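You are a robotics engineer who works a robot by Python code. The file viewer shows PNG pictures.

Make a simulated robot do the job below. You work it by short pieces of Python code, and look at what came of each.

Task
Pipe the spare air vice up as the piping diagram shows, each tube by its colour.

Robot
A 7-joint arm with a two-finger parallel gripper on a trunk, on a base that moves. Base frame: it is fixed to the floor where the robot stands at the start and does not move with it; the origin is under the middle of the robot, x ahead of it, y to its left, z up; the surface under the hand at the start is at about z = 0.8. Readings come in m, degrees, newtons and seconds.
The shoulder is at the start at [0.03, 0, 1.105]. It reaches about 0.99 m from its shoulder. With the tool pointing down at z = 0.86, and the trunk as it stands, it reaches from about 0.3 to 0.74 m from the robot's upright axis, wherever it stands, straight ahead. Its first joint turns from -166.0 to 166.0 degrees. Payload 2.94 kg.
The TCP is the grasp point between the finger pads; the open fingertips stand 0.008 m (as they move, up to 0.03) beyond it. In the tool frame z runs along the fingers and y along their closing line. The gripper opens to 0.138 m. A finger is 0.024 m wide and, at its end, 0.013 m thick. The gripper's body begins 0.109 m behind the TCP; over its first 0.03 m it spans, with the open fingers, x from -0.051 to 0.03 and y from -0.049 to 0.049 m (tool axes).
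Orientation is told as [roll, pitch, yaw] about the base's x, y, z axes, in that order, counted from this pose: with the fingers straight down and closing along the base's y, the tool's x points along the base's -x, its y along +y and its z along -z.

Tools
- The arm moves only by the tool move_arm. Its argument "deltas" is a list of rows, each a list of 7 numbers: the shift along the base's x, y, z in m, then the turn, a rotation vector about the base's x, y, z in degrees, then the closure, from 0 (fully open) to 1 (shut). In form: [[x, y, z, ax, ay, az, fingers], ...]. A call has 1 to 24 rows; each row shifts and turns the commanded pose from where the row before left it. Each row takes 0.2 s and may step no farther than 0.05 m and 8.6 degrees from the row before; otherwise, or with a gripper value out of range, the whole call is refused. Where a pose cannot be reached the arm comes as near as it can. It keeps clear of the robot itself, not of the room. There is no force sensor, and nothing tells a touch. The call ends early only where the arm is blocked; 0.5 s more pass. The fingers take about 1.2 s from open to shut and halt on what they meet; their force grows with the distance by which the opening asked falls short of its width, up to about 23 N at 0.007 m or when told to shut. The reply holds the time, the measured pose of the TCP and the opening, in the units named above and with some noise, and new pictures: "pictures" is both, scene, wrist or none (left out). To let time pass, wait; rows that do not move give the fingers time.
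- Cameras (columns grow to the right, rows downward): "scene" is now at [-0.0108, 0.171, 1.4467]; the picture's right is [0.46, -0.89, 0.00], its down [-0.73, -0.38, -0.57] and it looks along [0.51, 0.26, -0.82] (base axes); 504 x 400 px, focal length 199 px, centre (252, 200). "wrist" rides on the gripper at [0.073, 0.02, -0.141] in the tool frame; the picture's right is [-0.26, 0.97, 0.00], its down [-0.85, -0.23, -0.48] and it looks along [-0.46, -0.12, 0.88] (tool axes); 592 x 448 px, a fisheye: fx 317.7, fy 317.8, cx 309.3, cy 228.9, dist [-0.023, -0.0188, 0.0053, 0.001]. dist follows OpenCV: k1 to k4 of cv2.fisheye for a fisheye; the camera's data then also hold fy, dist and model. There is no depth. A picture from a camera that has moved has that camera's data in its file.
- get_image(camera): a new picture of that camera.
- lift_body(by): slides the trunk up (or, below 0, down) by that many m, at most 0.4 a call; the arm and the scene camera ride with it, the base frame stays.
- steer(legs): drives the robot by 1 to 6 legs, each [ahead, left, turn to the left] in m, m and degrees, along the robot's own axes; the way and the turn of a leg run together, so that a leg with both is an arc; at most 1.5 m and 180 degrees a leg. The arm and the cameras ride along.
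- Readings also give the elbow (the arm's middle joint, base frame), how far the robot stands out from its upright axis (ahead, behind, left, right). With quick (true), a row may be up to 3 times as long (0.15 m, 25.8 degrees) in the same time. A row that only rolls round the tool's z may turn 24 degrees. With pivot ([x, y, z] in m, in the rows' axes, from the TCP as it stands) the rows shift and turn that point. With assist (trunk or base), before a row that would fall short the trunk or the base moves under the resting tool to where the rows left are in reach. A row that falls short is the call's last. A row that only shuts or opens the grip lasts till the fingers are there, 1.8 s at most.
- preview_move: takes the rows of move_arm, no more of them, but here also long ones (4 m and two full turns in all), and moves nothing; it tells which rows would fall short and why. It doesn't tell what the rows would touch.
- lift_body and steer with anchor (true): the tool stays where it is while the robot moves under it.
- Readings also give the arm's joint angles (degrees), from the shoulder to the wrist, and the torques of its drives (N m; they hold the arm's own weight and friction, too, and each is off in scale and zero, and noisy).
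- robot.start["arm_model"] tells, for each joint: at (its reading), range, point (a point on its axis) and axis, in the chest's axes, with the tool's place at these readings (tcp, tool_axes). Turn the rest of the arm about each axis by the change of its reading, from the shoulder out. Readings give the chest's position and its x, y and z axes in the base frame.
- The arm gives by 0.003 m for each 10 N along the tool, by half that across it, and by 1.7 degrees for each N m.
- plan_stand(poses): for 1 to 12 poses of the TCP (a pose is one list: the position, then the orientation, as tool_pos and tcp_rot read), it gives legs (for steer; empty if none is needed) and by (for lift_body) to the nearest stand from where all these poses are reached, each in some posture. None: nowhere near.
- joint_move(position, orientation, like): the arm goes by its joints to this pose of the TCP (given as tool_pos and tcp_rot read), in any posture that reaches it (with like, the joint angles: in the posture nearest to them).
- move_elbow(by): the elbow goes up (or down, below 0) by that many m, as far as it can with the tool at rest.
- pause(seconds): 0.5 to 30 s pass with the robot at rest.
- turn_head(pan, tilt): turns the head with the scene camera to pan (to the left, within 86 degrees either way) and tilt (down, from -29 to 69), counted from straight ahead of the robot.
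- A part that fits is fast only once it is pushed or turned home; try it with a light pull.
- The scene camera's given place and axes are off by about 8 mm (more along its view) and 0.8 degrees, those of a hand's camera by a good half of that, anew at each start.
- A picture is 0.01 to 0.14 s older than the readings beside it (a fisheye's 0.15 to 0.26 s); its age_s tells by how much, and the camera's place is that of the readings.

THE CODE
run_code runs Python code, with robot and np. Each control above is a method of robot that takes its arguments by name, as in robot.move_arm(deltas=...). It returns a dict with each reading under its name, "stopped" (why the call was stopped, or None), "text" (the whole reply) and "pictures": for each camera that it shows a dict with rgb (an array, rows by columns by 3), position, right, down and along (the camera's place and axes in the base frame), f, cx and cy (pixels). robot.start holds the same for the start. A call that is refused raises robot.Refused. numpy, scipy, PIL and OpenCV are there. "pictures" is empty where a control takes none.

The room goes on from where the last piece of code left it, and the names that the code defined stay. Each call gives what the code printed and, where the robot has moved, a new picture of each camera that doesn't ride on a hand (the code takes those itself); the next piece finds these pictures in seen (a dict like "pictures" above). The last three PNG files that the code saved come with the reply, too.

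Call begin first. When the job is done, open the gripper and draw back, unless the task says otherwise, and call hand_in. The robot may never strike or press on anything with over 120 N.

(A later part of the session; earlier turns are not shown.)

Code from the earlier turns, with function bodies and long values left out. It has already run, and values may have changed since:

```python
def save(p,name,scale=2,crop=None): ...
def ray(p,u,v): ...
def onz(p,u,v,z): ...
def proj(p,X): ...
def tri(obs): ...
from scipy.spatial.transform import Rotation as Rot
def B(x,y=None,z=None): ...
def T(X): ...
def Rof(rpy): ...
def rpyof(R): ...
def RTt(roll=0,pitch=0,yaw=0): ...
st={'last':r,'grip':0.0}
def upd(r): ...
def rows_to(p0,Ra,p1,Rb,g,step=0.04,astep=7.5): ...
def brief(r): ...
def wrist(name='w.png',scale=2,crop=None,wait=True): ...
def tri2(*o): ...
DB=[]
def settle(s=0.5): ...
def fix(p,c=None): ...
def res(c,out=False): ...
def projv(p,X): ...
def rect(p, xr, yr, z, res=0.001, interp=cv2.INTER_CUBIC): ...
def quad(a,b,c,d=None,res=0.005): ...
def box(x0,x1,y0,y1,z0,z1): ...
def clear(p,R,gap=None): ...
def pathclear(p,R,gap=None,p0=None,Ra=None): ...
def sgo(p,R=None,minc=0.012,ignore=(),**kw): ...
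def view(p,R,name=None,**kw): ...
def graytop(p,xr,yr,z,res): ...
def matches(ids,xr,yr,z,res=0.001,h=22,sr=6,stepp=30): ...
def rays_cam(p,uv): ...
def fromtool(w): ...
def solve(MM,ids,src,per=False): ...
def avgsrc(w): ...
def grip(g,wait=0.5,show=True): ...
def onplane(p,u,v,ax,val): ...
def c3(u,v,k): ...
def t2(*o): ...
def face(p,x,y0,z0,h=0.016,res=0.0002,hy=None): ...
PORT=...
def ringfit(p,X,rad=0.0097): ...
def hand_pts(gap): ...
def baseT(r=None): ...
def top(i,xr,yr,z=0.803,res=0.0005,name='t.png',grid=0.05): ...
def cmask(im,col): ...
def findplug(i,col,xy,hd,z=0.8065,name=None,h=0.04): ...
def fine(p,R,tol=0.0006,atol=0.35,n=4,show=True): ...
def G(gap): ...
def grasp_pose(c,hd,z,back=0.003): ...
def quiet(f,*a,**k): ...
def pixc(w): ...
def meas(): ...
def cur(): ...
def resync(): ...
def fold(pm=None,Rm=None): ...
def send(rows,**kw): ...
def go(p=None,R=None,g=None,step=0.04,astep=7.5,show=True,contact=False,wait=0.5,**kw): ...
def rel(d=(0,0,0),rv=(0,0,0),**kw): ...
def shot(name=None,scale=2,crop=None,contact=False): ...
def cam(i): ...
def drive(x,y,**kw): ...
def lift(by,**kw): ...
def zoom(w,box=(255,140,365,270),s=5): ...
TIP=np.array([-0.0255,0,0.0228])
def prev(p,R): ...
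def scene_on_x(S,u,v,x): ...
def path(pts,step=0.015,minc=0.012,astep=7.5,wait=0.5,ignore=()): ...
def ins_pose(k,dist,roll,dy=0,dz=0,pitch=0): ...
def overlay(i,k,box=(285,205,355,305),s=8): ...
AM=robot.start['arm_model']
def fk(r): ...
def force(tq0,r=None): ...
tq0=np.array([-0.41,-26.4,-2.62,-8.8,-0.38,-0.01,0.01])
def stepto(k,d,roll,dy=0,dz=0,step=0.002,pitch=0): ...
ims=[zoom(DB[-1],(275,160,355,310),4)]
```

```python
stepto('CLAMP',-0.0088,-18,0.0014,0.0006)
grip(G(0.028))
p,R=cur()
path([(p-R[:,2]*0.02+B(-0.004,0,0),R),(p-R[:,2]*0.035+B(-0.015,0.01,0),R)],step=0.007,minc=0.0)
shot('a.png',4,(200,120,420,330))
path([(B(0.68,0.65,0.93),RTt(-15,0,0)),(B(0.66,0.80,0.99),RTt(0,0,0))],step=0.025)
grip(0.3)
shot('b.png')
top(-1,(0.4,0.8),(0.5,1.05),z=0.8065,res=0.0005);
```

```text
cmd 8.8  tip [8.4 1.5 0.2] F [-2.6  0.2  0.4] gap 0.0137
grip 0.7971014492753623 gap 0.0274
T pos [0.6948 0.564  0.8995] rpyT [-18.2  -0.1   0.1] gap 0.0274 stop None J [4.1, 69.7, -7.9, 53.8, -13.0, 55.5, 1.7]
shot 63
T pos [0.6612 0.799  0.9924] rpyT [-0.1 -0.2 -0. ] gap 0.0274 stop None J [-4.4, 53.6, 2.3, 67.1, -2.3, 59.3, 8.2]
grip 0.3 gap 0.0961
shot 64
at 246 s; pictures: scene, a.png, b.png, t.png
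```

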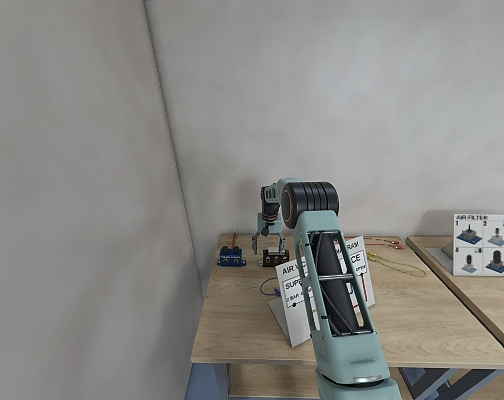

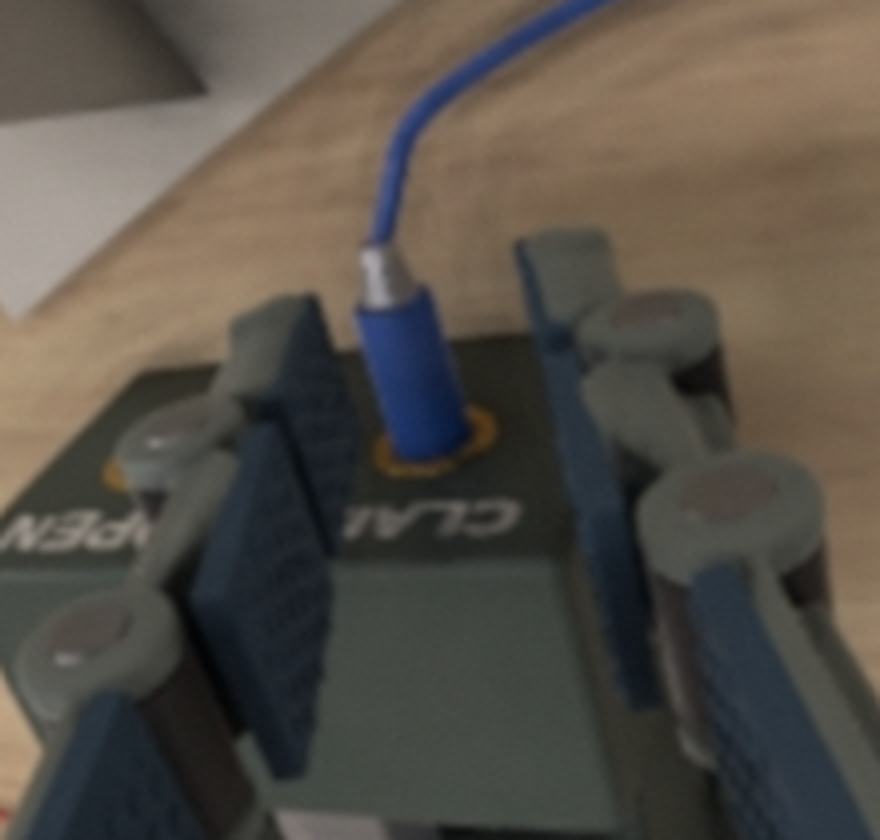

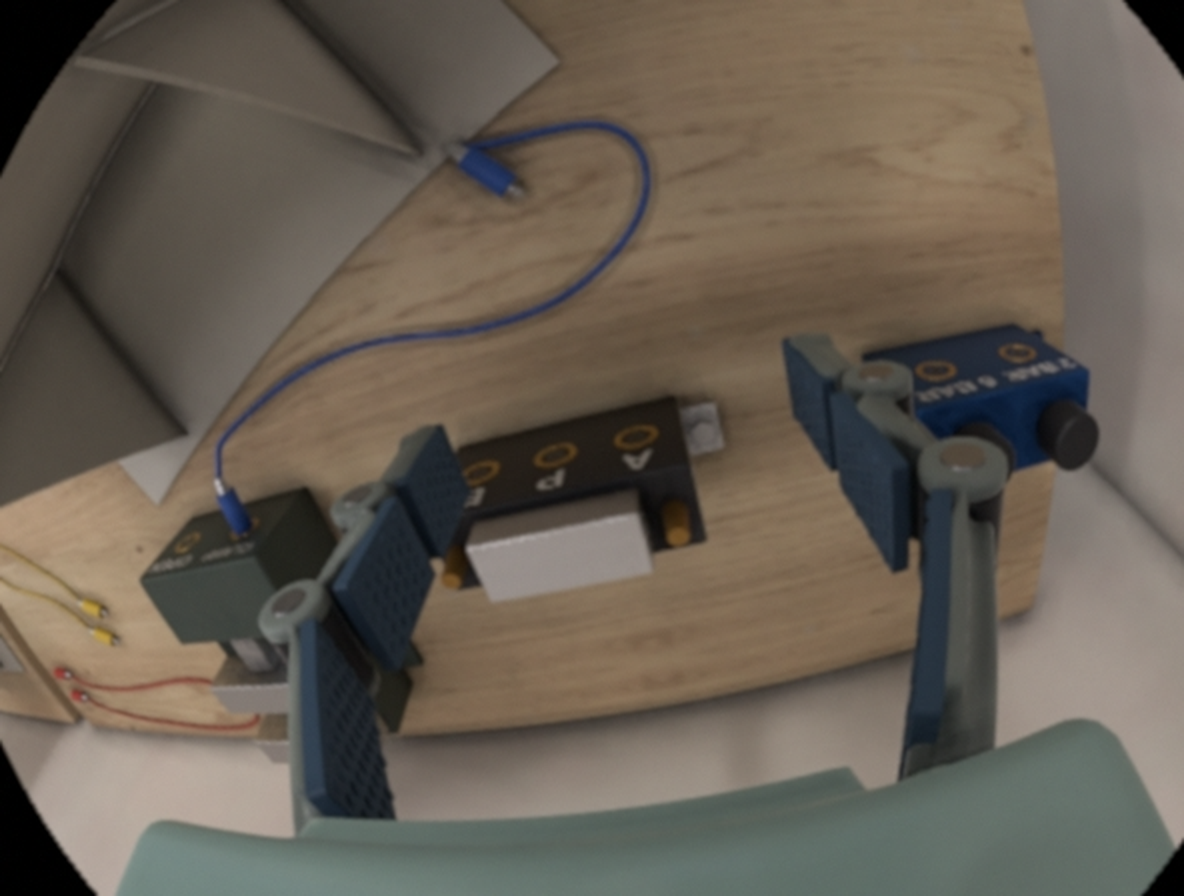

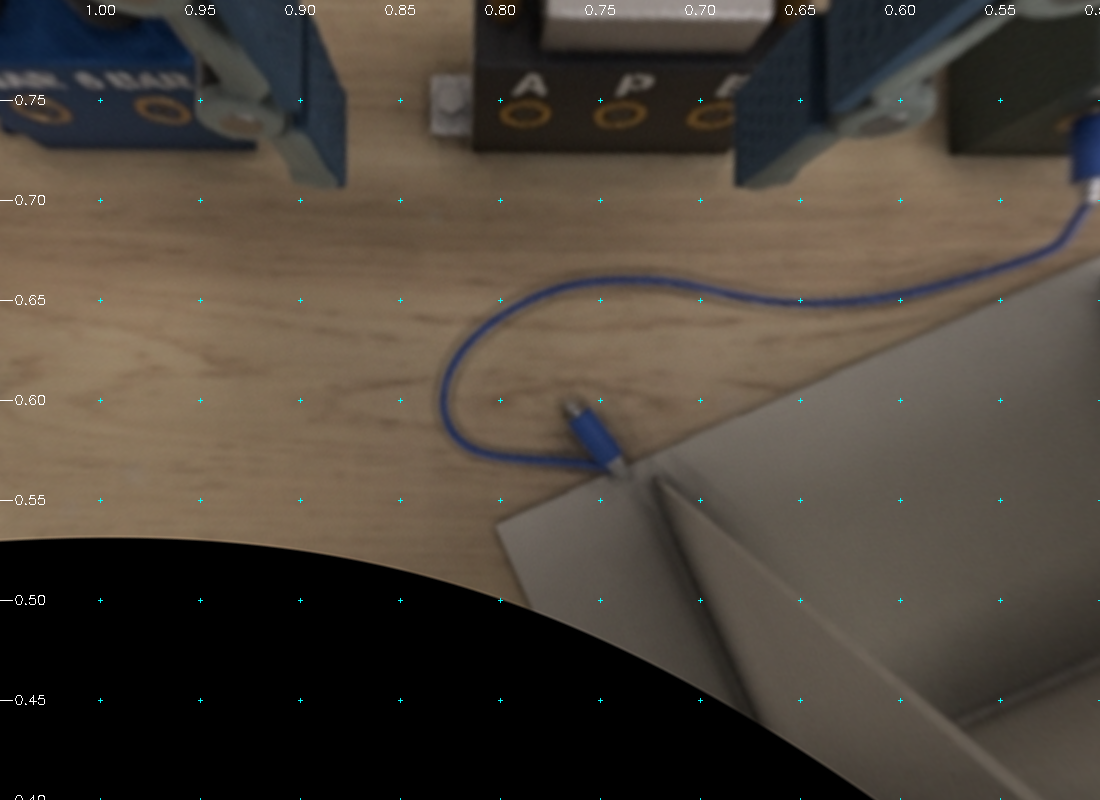

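```python
grip(G(0.03))
path([(B(0.62,0.85,0.96),RTt(0,0,-45)),(B(0.59,0.82,0.90),RTt(0,0,-88))],step=0.025)
shot('b.png')
top(-1,(0.52,0.68),(0.70,0.88),z=0.802,res=0.0002,grid=0.01);
```

```text
grip 0.782608695652174 gap 0.0303
T pos [0.5905 0.8191 0.9004] rpyT [ -0.1  -0.1 -88.2] gap 0.0303 stop None J [-19.3, 54.2, -16.0, 86.4, 19.4, 42.2, 84.5]
shot 65
at 251 s; pictures: scene, b.png, t.png
```

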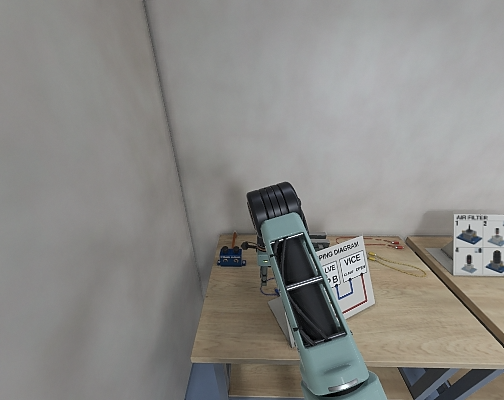

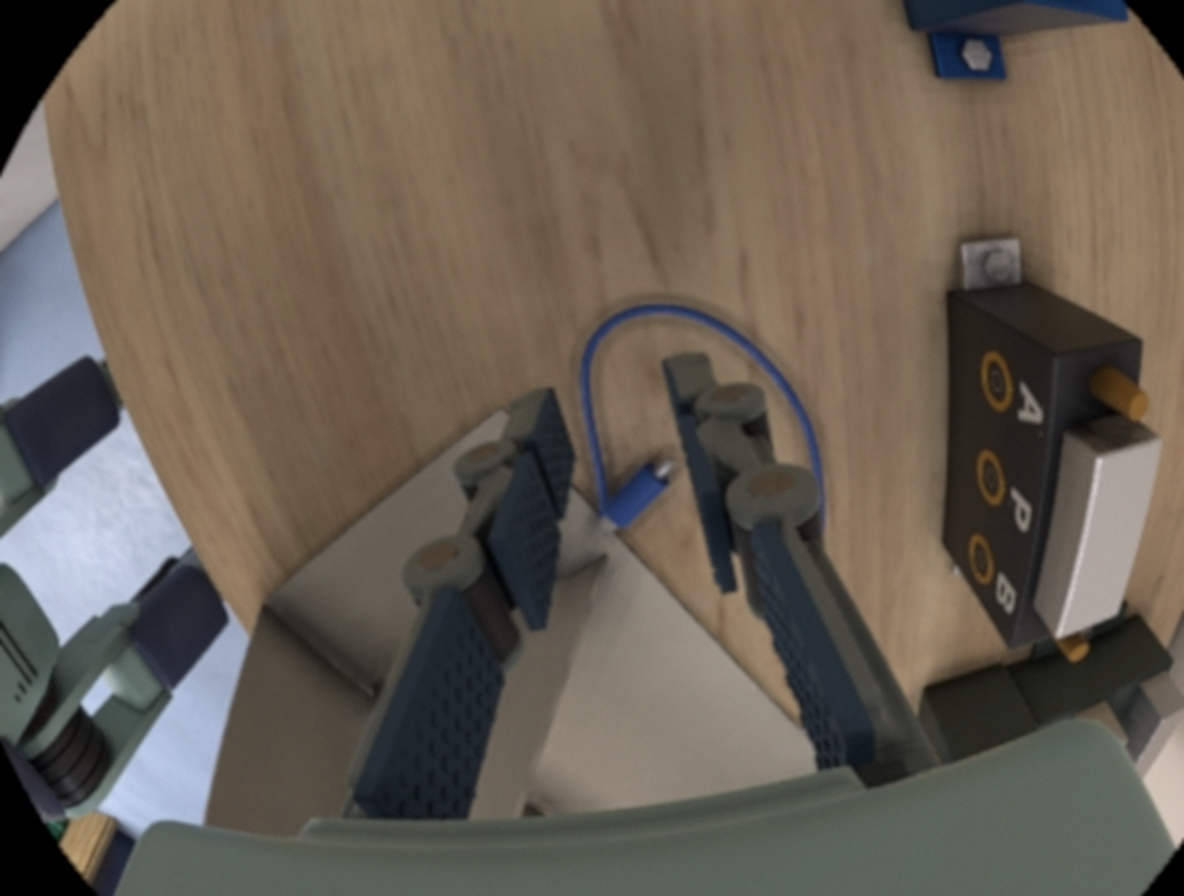

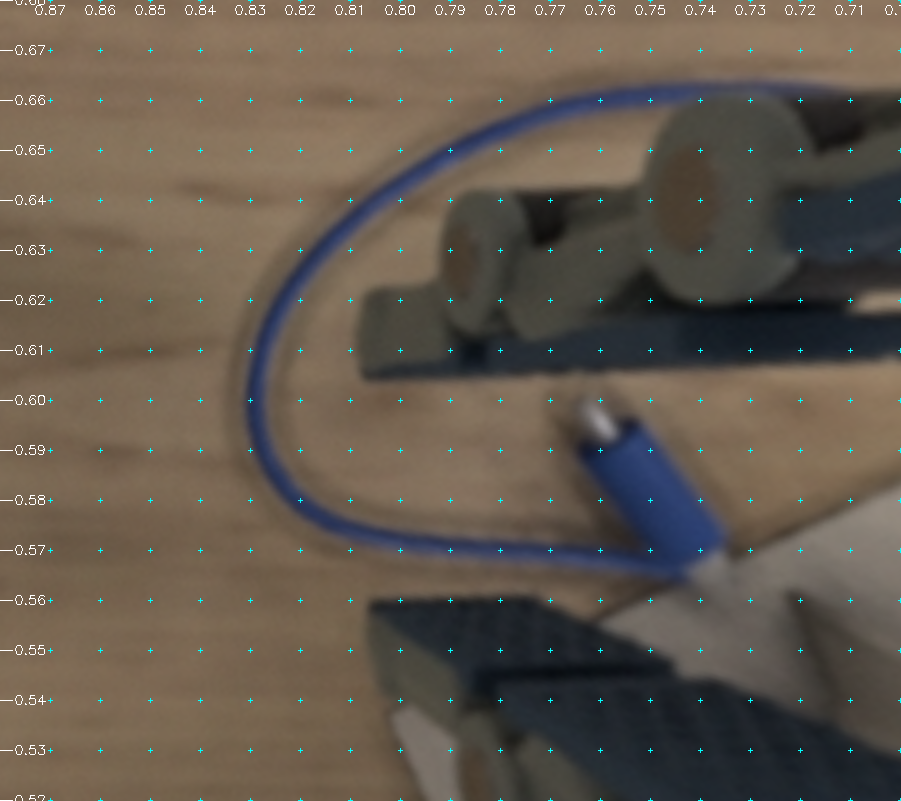

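```python
grip(G(0.012))
R=RTt(0,0,-95)
path([(B(0.572,0.803,0.845),R)],step=0.02,minc=0.005)
shot('a.png',4,(220,120,400,300))
go(B(0.572,0.803,0.832),R,step=0.005)
tq0=np.array(st['last']['joint torques'])
for z in(0.8295,0.828,0.8265):
    go(B(0.572,0.803,z),R,contact=True,show=False);print(z,force(tq0))
shot('b.png',4,(220,120,400,300),contact=True)
```

```text
grip 0.9130434782608696 gap 0.0116
T pos [0.5718 0.8032 0.8448] rpyT [ -0.3  -0.1 -94.8] gap 0.0116 stop None J [-18.0, 58.7, -15.3, 89.2, 22.9, 35.3, 86.8]
shot 66
T pos [0.5718 0.8014 0.8332] rpyT [ -0.3  -0.2 -94.8] gap 0.0116 stop None J [-17.6, 60.3, -14.9, 88.6, 23.3, 34.4, 86.5]
lag mm [-0.5 -0.3 -1.2] deg [-0.2  0.3  0.2] tq [-0.4, -22.24, -3.27, -6.4, 0.08, -0.03, 0.03]
0.8295 [ 0.0967 -0.1187 -0.0251]
lag mm [-0.6  0.   1.2] deg [-0.1  0.2  0.2] tq [-0.51, -21.86, -3.09, -6.19, 0.07, 0.0, 0.03]
0.828 [-0.0109 -0.0862 -0.7638]
lag mm [-0.6  0.1  2.6] deg [-0.1  0.2  0.2] tq [-0.4, -19.78, -2.91, -5.78, 0.09, -0.19, 0.02]
0.8265 [ 0.6392 -0.1919 -4.8868]
shot 67
at 259 s; pictures: scene, a.png, b.png
```

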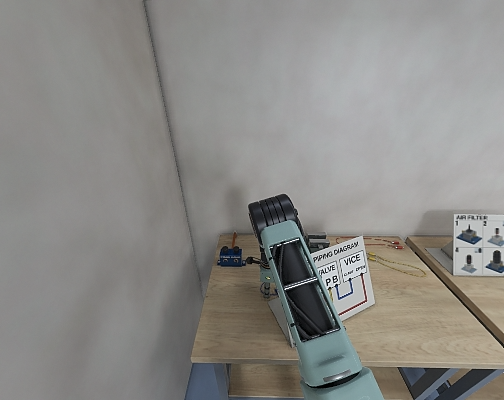

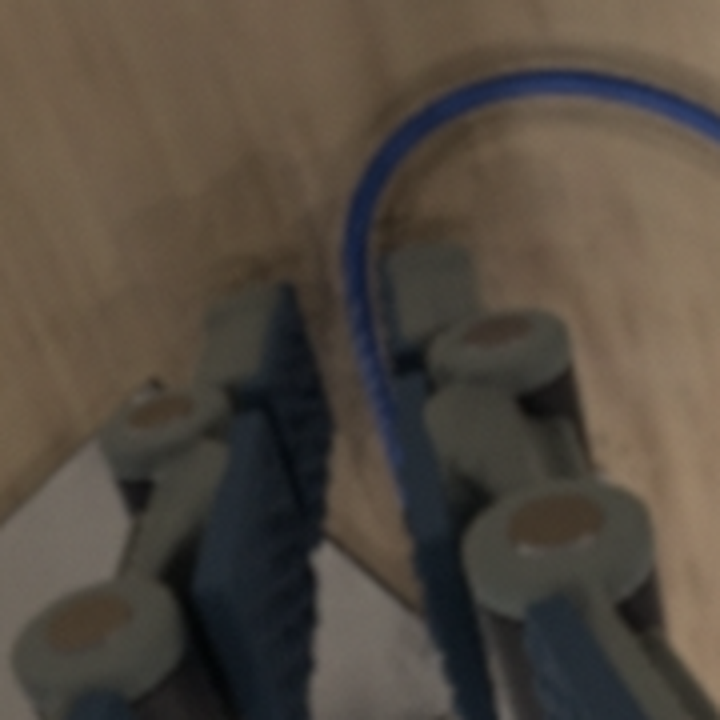

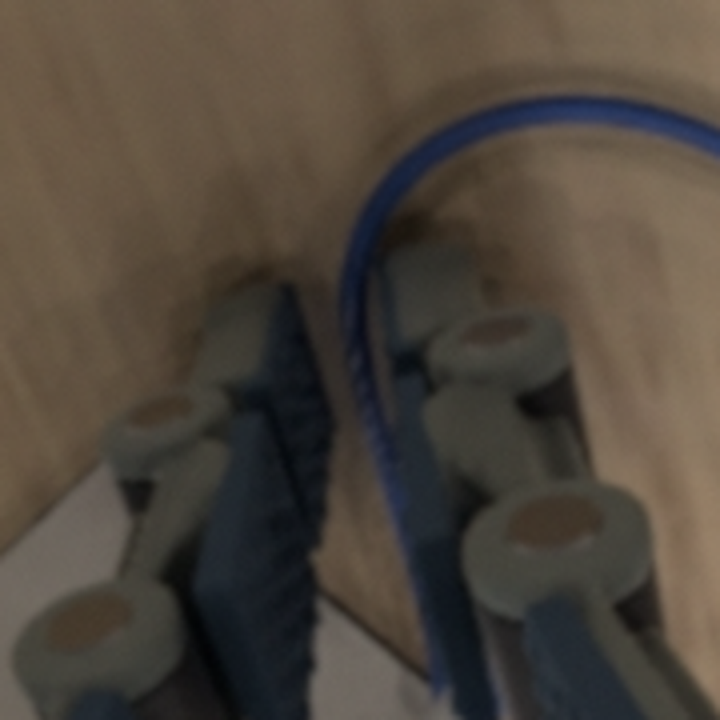

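```python
ZT=0.8012
grip(1.0)
print(force(tq0))
go(B(0.572,0.803,0.835),R,step=0.005,contact=True)
shot('a.png',4,(220,120,400,300))
path([(B(0.58,0.83,0.836),R),(B(0.59,0.895,0.836),RTt(0,0,-90))],step=0.008,minc=0.003)
shot('b.png')
```

```text
grip 1.0 gap 0.0032
[ 0.1347 -0.2117 -4.5651]
lag mm [ 0.3 -0.4  0. ] deg [-0.  -0.   0.2] tq [-0.47, -21.87, -3.24, -6.5, 0.11, -0.06, 0.02]
T pos [0.5723 0.8026 0.835 ] rpyT [  0.    0.  -94.8] gap 0.0032 stop None J [-17.7, 60.0, -14.9, 88.8, 23.3, 34.3, 86.5]
shot 68
!! off by [ 3.7 -7.3 -0.3] [-0.5 -0.5 -0.5]
time_s: 268.3
tool_pos: [0.3788, 0.9985, 0.8357]
tcp_rot: [0.5, -0.5, -77.5]
finger_gap: 0.0032
joint angles: [-25.8, 63.9, -16.1, 79.2, 22.0, 39.5, 93.1]
joint torques: [-7.74, -24.27, 4.27, -8.62, 2.08, 0.63, -0.21]
elbow: [0.1347, 0.9254, 1.356]
trunk travel left (down, up): [-0.447, 0.007]
robot x, y, heading: [-0.1547, 0.704, 14.5]
stands out: [0.637, 0.283, 0.283, 0.283]
chest position: [-0.1574, 0.7064, 1.2275]
chest axes: [[0.9696, 0.2446, -0.0001], [-0.2446, 0.9696, 0.0011], [0.0004, -0.001, 1.0]]
head pan, tilt: [-0.1, 30.0]
Traceback (most recent call last):
  File "code48", line 7, in <module>
    path([(B(0.58,0.83,0.836),R),(B(0.59,0.895,0.836),RTt(0,0,-90))],step=0.008,minc=0.003)
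    ~~~~^^^^^^^^^^^^^^^^^^^^^^^^^^^^^^^^^^^^^^^^^^^^^^^^^^^^^^^^^^^^^^^^^^^^^^^^^^^^^^^^^^^
  File "code38", line 9, in path
    if not fold(): print(r['text']);resync();raise Exception('off')
                                             ^^^^^^^^^^^^^^^^^^^^^^
Exception: off
at 268 s; pictures: scene, a.png
```

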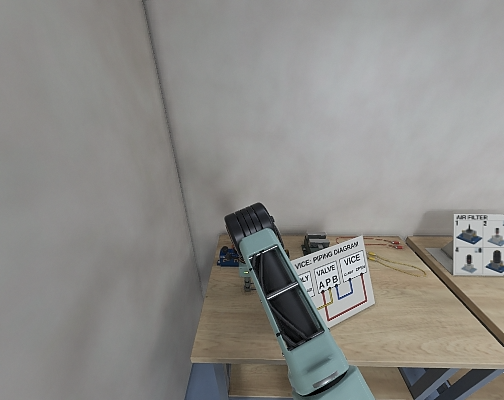

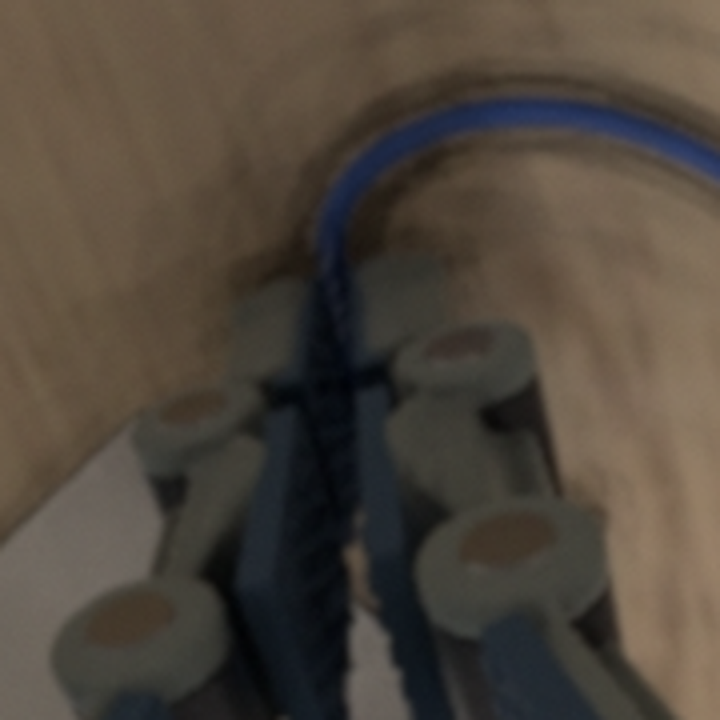

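```python
print(force(tq0))
shot('a.png',contact=True)
st['cmd']=(B(0.59,0.895,0.836),RTt(0,0,-90));st['n']=6
go(B(0.593,0.87,0.836),step=0.006,contact=True);print(force(tq0))
shot('b.png',contact=True)
```

```text
[-2.5767 11.1587  1.9429]
shot 69
lag mm [ 1.9 -0.   0.7] deg [ 0.2 -0.3 -0.1] tq [-0.7, -23.03, -3.26, -6.98, 0.11, 0.03, 0.01]
T pos [0.5949 0.87   0.8367] rpyT [  0.3   0.2 -90.1] gap 0.0032 stop None J [-23.3, 63.4, -15.3, 80.2, 22.1, 39.0, 90.0]
[-0.0803  0.1788  1.8817]
shot 70
at 270 s; pictures: scene, a.png, b.png
```

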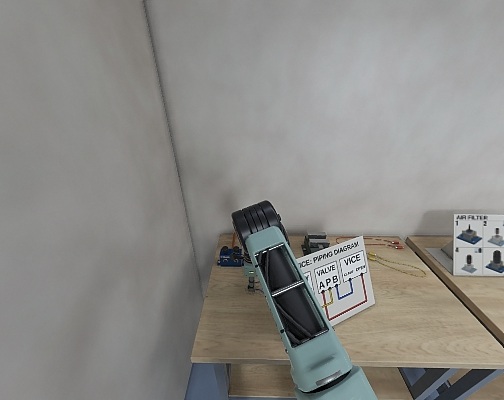

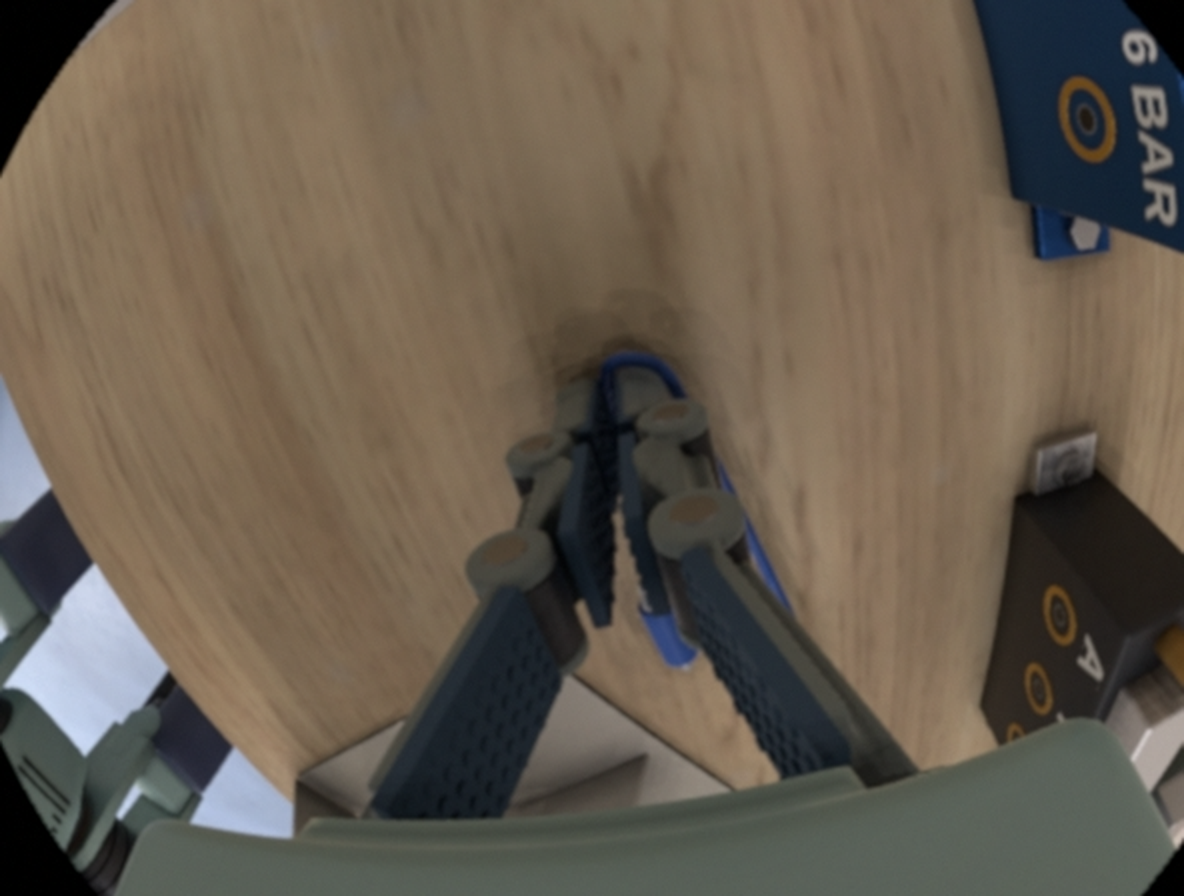

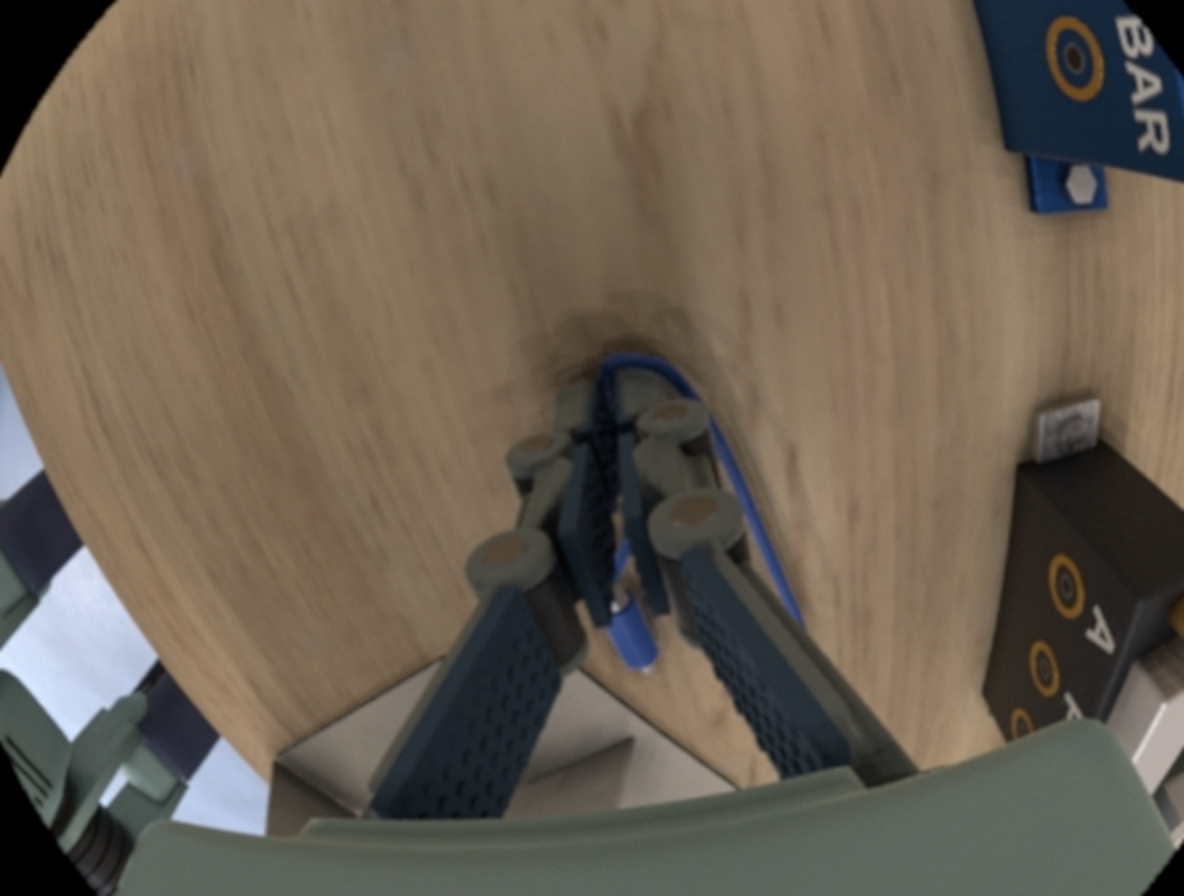

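```python
go(B(0.615,0.872,0.836),step=0.006);print(force(tq0))
go(B(0.615,0.872,0.830),step=0.006)
grip(G(0.012))
go(B(0.615,0.872,0.88),step=0.008)
grip(0.4)
sgo(B(0.62,0.83,0.92),RTt(0,0,-88))
shot('b.png')
top(-1,(0.5,0.76),(0.50,0.95),z=0.806,res=0.0004,grid=0.02);
```

```text
T pos [0.6173 0.8729 0.8361] rpyT [  0.3   0.2 -90.1] gap 0.0032 stop None J [-22.7, 66.0, -15.8, 73.9, 21.8, 42.6, 90.9]
[-0.0951  0.2281  3.1572]
T pos [0.6165 0.872  0.8299] rpyT [  0.3   0.2 -90.1] gap 0.0032 stop None J [-22.5, 66.8, -15.7, 73.6, 21.9, 42.2, 90.9]
grip 0.9130434782608696 gap 0.0121
T pos [0.6151 0.872  0.8796] rpyT [  0.3   0.2 -90.1] gap 0.0121 stop None J [-23.4, 60.9, -16.9, 76.3, 21.0, 45.5, 91.2]
grip 0.4 gap 0.0827
T pos [0.6225 0.8275 0.9192] rpyT [ -0.1   0.1 -88.2] gap 0.0827 stop None J [-19.5, 56.5, -17.3, 77.6, 19.5, 48.9, 85.9]
shot 71
at 280 s; pictures: scene, b.png, t.png
```

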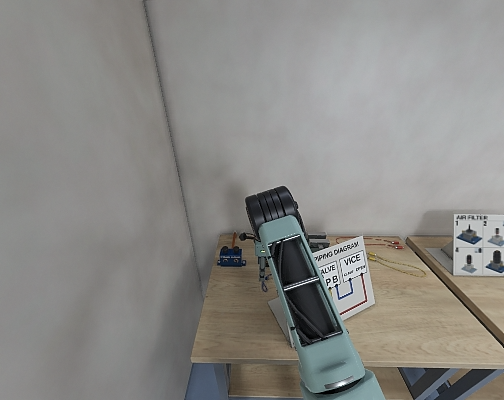

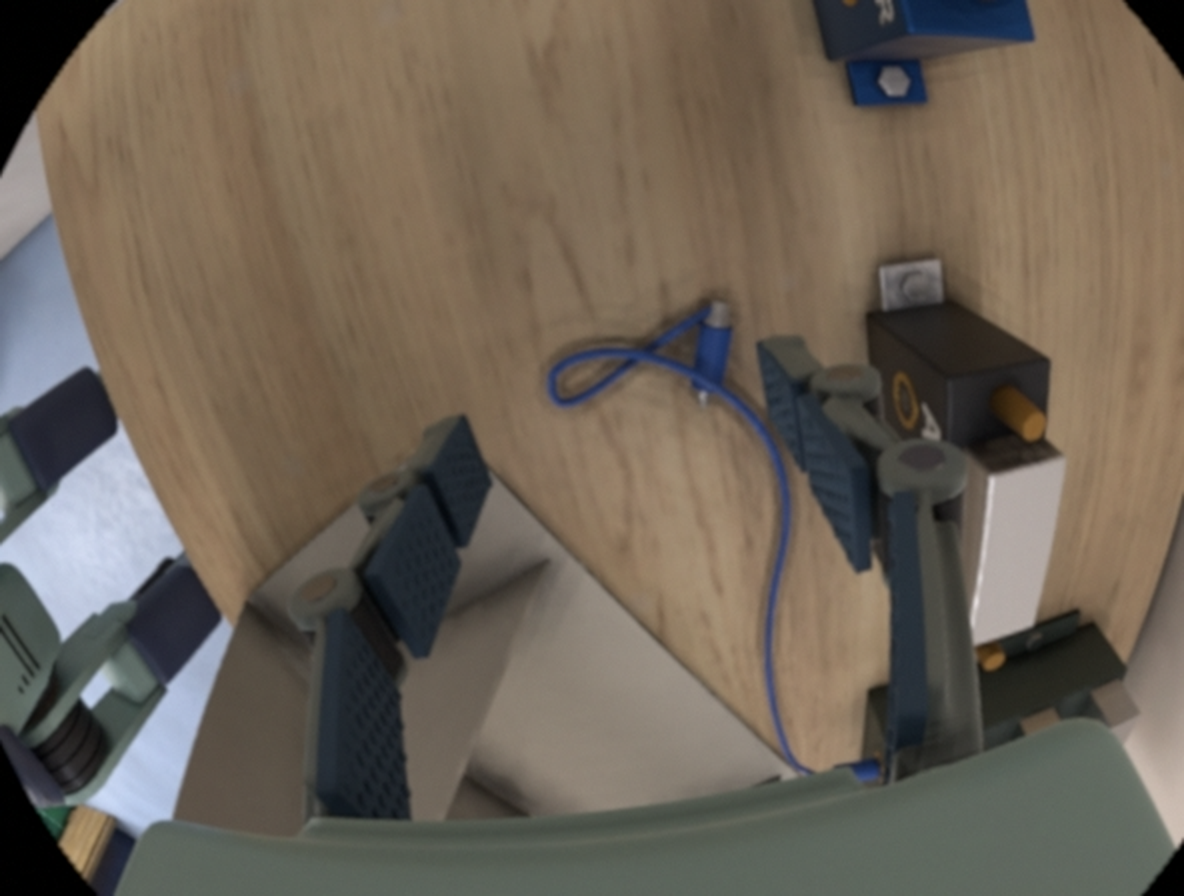

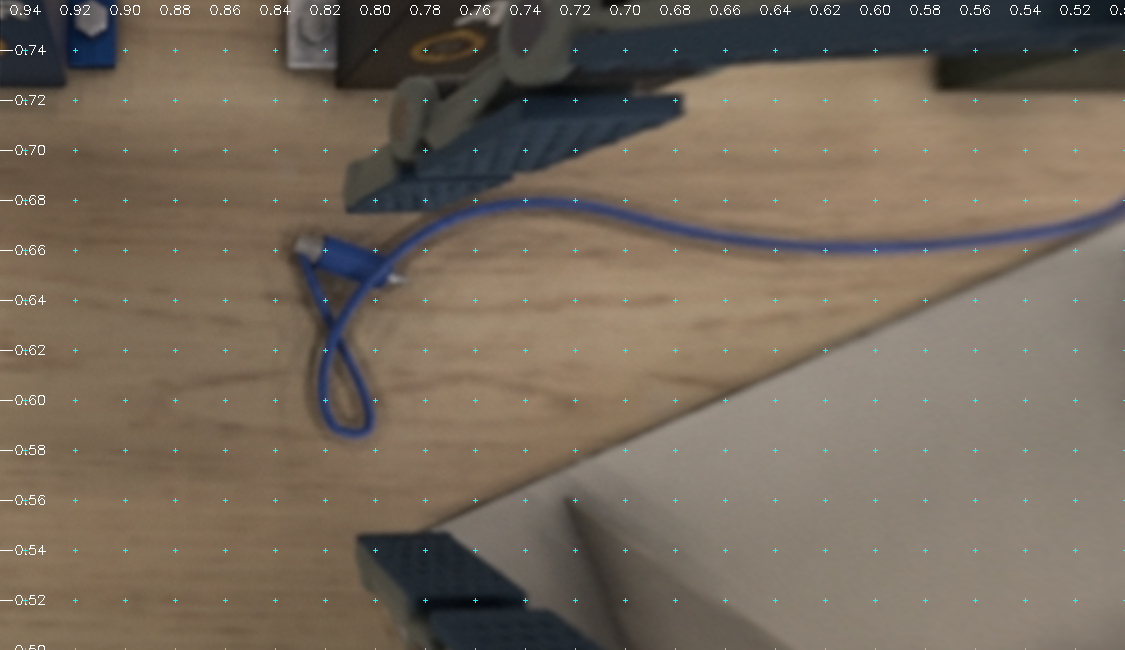

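```python
sgo(B(0.645,0.83,0.885),RTt(0,0,-112));shot('a.png',4,(180,80,440,300))
sgo(B(0.645,0.81,0.90),RTt(0,0,-10));shot('b.png')
a=top(-2,(0.57,0.70),(0.74,0.86),z=0.808,res=0.0002,grid=0.01,name=None)
b=top(-1,(0.57,0.70),(0.74,0.86),z=0.808,res=0.0002,grid=0.01,name=None)
save(np.hstack([a,b]),'t.png',1.2)
```

```text
T pos [0.6443 0.8289 0.8847] rpyT [   0.1    0.3 -112. ] gap 0.0827 stop None J [-20.8, 63.9, -21.7, 70.2, 25.8, 50.3, 107.0]
shot 72
T pos [0.6442 0.8095 0.9002] rpyT [ 0.1 -0.1 -9.9] gap 0.0827 stop None J [-6.9, 59.9, -0.2, 71.5, 0.4, 48.5, 17.6]
shot 73
at 286 s; pictures: scene, a.png, b.png, t.png
```

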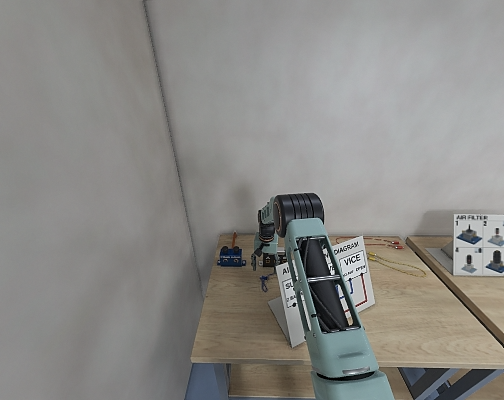

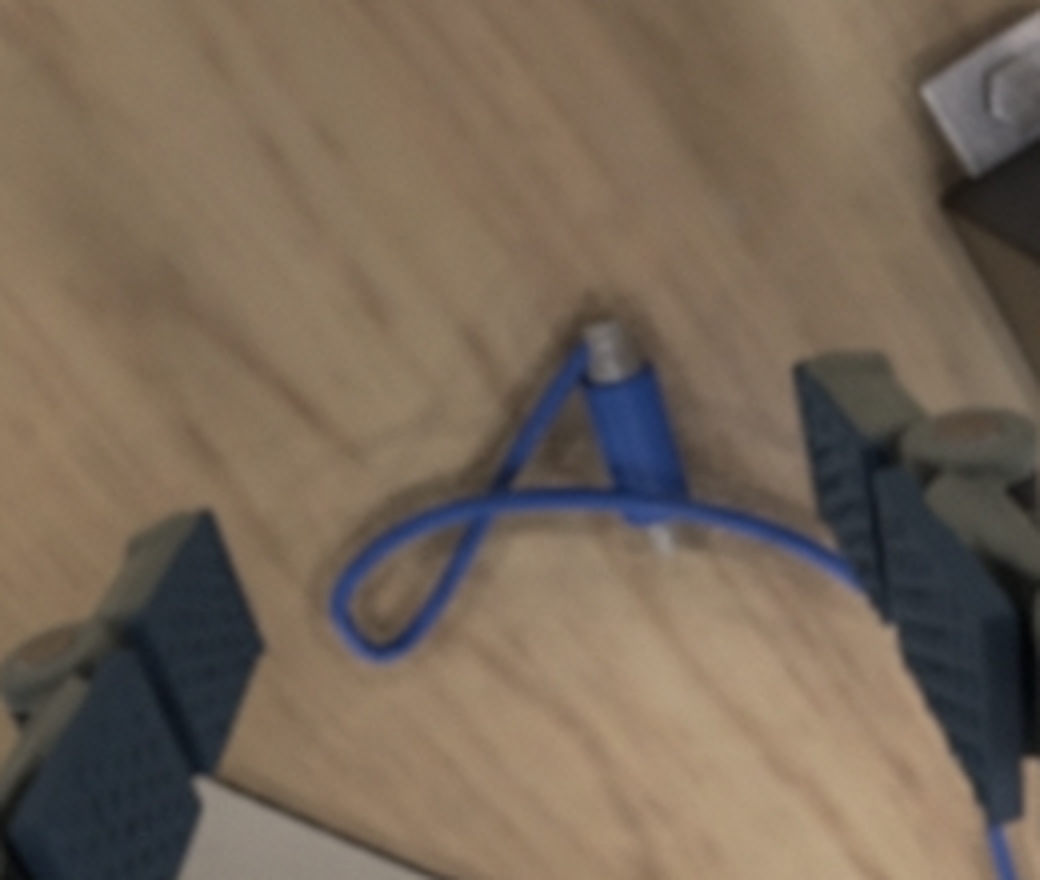

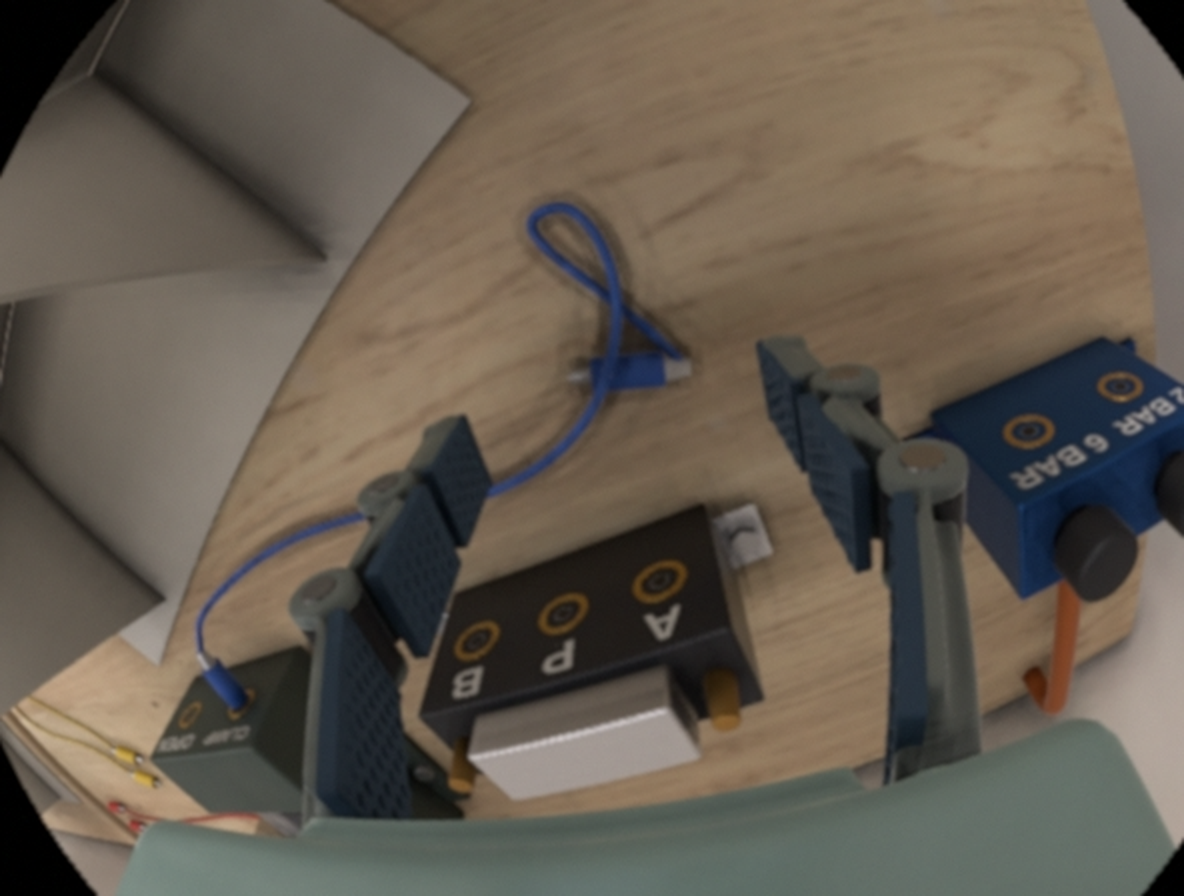

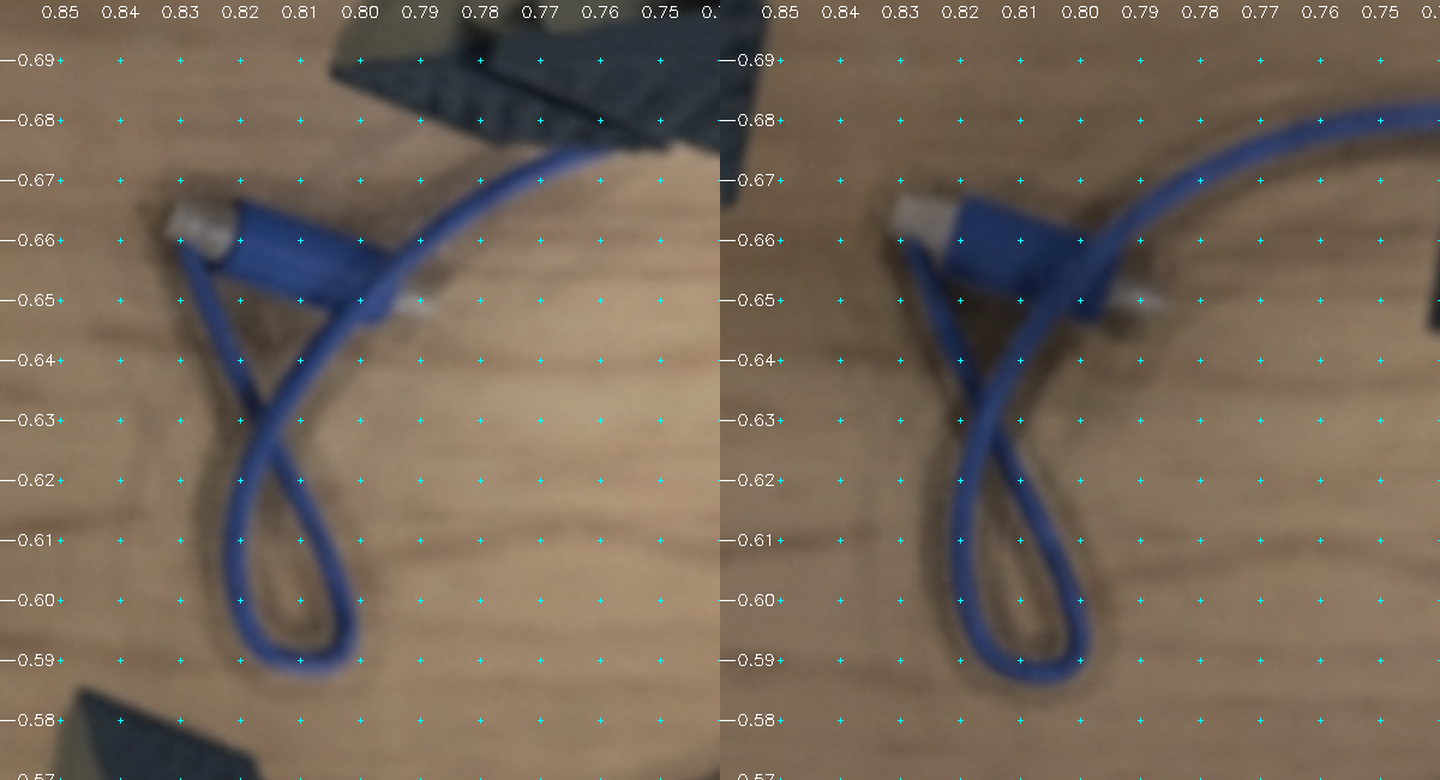

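```python
hd=-107.0;a=np.array([np.cos(np.radians(hd)),np.sin(np.radians(hd))]);F0=np.array([0.6627,0.832])
def sp(s,z): q=F0+a*s;return B(q[0],q[1],z)
R=RTt(0,0,hd)
grip(G(0.02))
path([(sp(0.0,0.88),R)],step=0.03,minc=0.005)
go(sp(0.0,0.8385),R,step=0.008)
w1=shot()
go(sp(0.018,0.8385),R,step=0.004)
w2=shot()
go(sp(0.030,0.8385),R,step=0.004)
w3=shot()
save(np.hstack([zoom(w,(215,130,385,330),3) for w in (w1,w2,w3)]),'a.png',1)
```

```text
grip 0.855072463768116 gap 0.0194
T pos [0.6624 0.8345 0.8794] rpyT [  -0.1    0.2 -106.8] gap 0.0194 stop None J [-19.2, 67.3, -20.5, 63.1, 23.9, 53.5, 104.1]
T pos [0.6629 0.833  0.8393] rpyT [  -0.1    0.2 -106.7] gap 0.0194 stop None J [-18.5, 71.9, -19.7, 61.0, 24.5, 50.9, 104.0]
shot 74
T pos [0.6576 0.8159 0.8391] rpyT [  -0.1    0.2 -106.7] gap 0.0194 stop None J [-17.3, 70.7, -19.5, 63.7, 24.6, 49.5, 102.0]
shot 75
T pos [0.6532 0.8038 0.8385] rpyT [  -0.1    0.2 -106.8] gap 0.0194 stop None J [-16.5, 69.9, -19.3, 65.5, 24.6, 48.4, 100.6]
shot 76
at 296 s; pictures: scene, a.png
```

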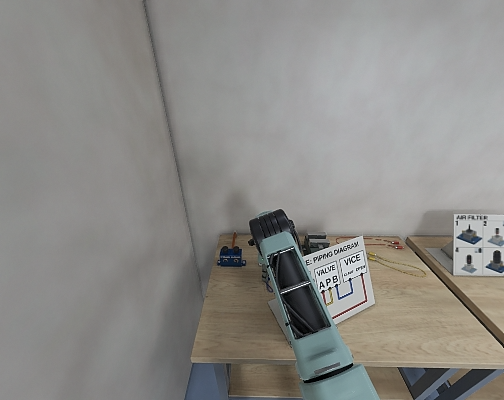

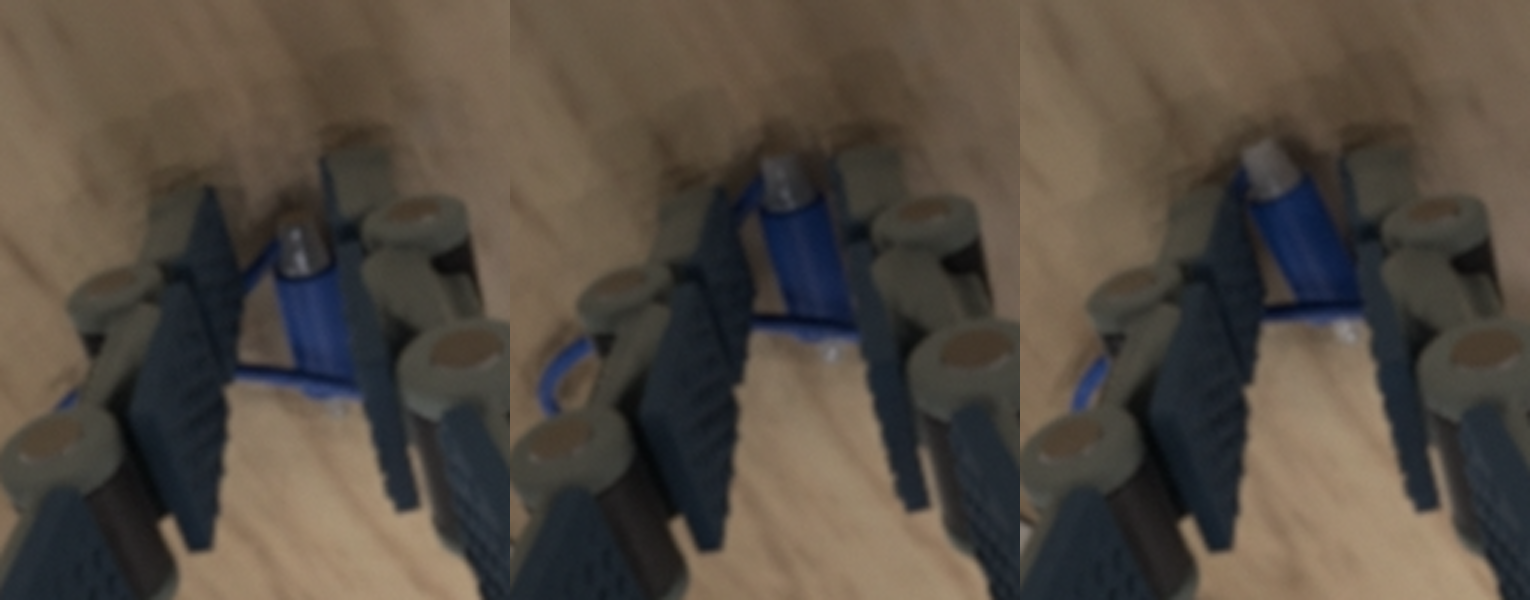

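```python
tq0=np.array(st['last']['joint torques'])
go(sp(0.030,0.8330),R,step=0.003,contact=True);print(force(tq0))
w1=shot(contact=True)
grip(1.0)
w2=shot(contact=True)
go(sp(0.028,0.842),R,step=0.003,contact=True);print(force(tq0))
w3=shot()
save(np.hstack([zoom(w,(215,130,385,330),3) for w in (w1,w2,w3)]),'a.png',1)
```

```text
lag mm [0.3 0.2 1.4] deg [0.2 0.  0.2] tq [-0.32, -23.53, -3.91, -7.22, 0.01, -0.17, 0.03]
T pos [0.6542 0.8035 0.8344] rpyT [  -0.1    0.2 -106.8] gap 0.0194 stop None J [-16.3, 70.5, -19.2, 65.1, 24.7, 48.2, 100.6]
[ 0.4131 -0.3669 -1.7721]
shot 77
grip 1.0 gap 0.0137
shot 78
lag mm [-0.1  0.9 -0.2] deg [-0.1  0.  -0. ] tq [-0.53, -24.57, -3.86, -7.69, 0.08, -0.08, 0.02]
T pos [0.6544 0.8061 0.8418] rpyT [   0.    -0.1 -107. ] gap 0.0137 stop None J [-16.9, 69.6, -19.6, 65.5, 24.6, 48.8, 101.4]
[0.1696 0.0193 0.0988]
shot 79
at 300 s; pictures: scene, a.png
```

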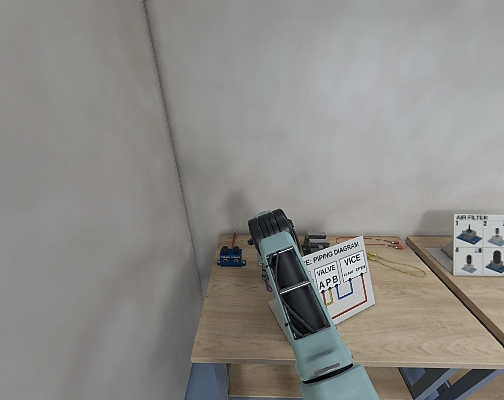

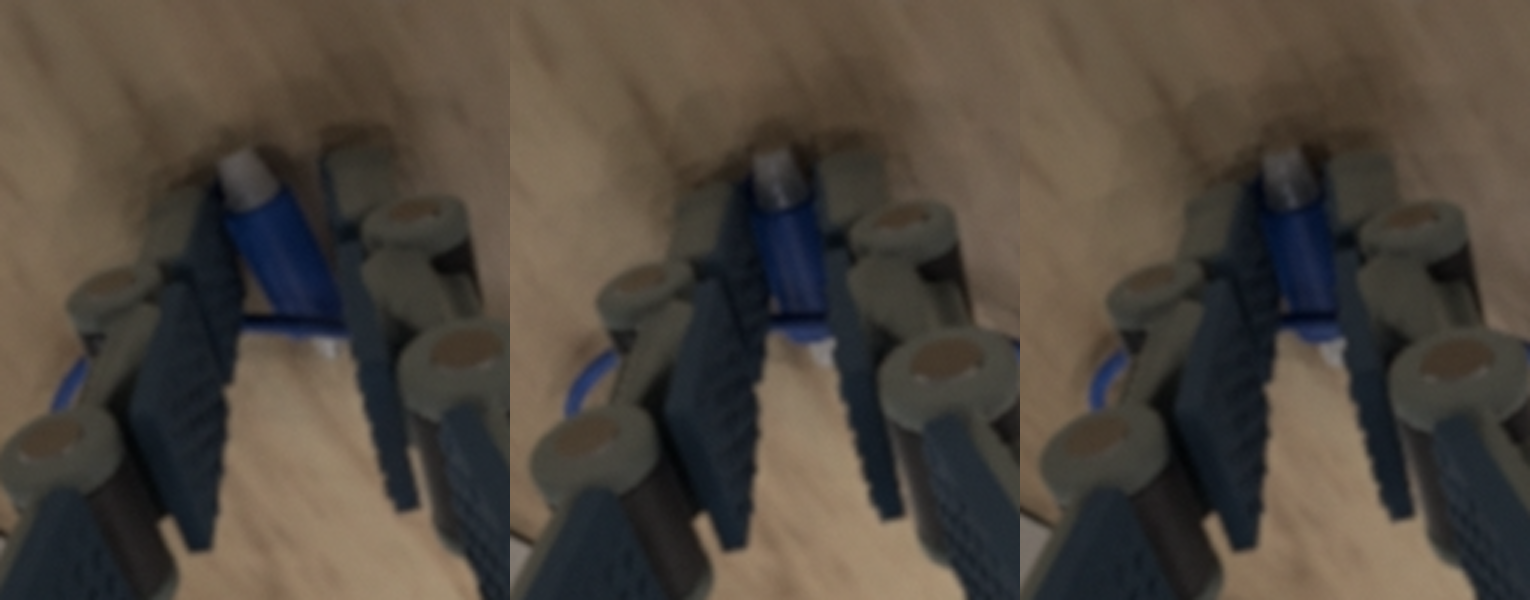

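```python
path([(B(0.66,0.85,0.843),R),(B(0.645,0.89,0.845),R)],step=0.006,minc=0.005);print(force(tq0))
shot('b.png')
```

```text
T pos [0.6455 0.8904 0.8468] rpyT [   0.    -0.1 -107. ] gap 0.0137 stop None J [-24.5, 70.4, -20.1, 63.1, 24.6, 50.5, 109.6]
[0.0727 0.1014 0.7521]
shot 80
at 305 s; pictures: scene, b.png
```

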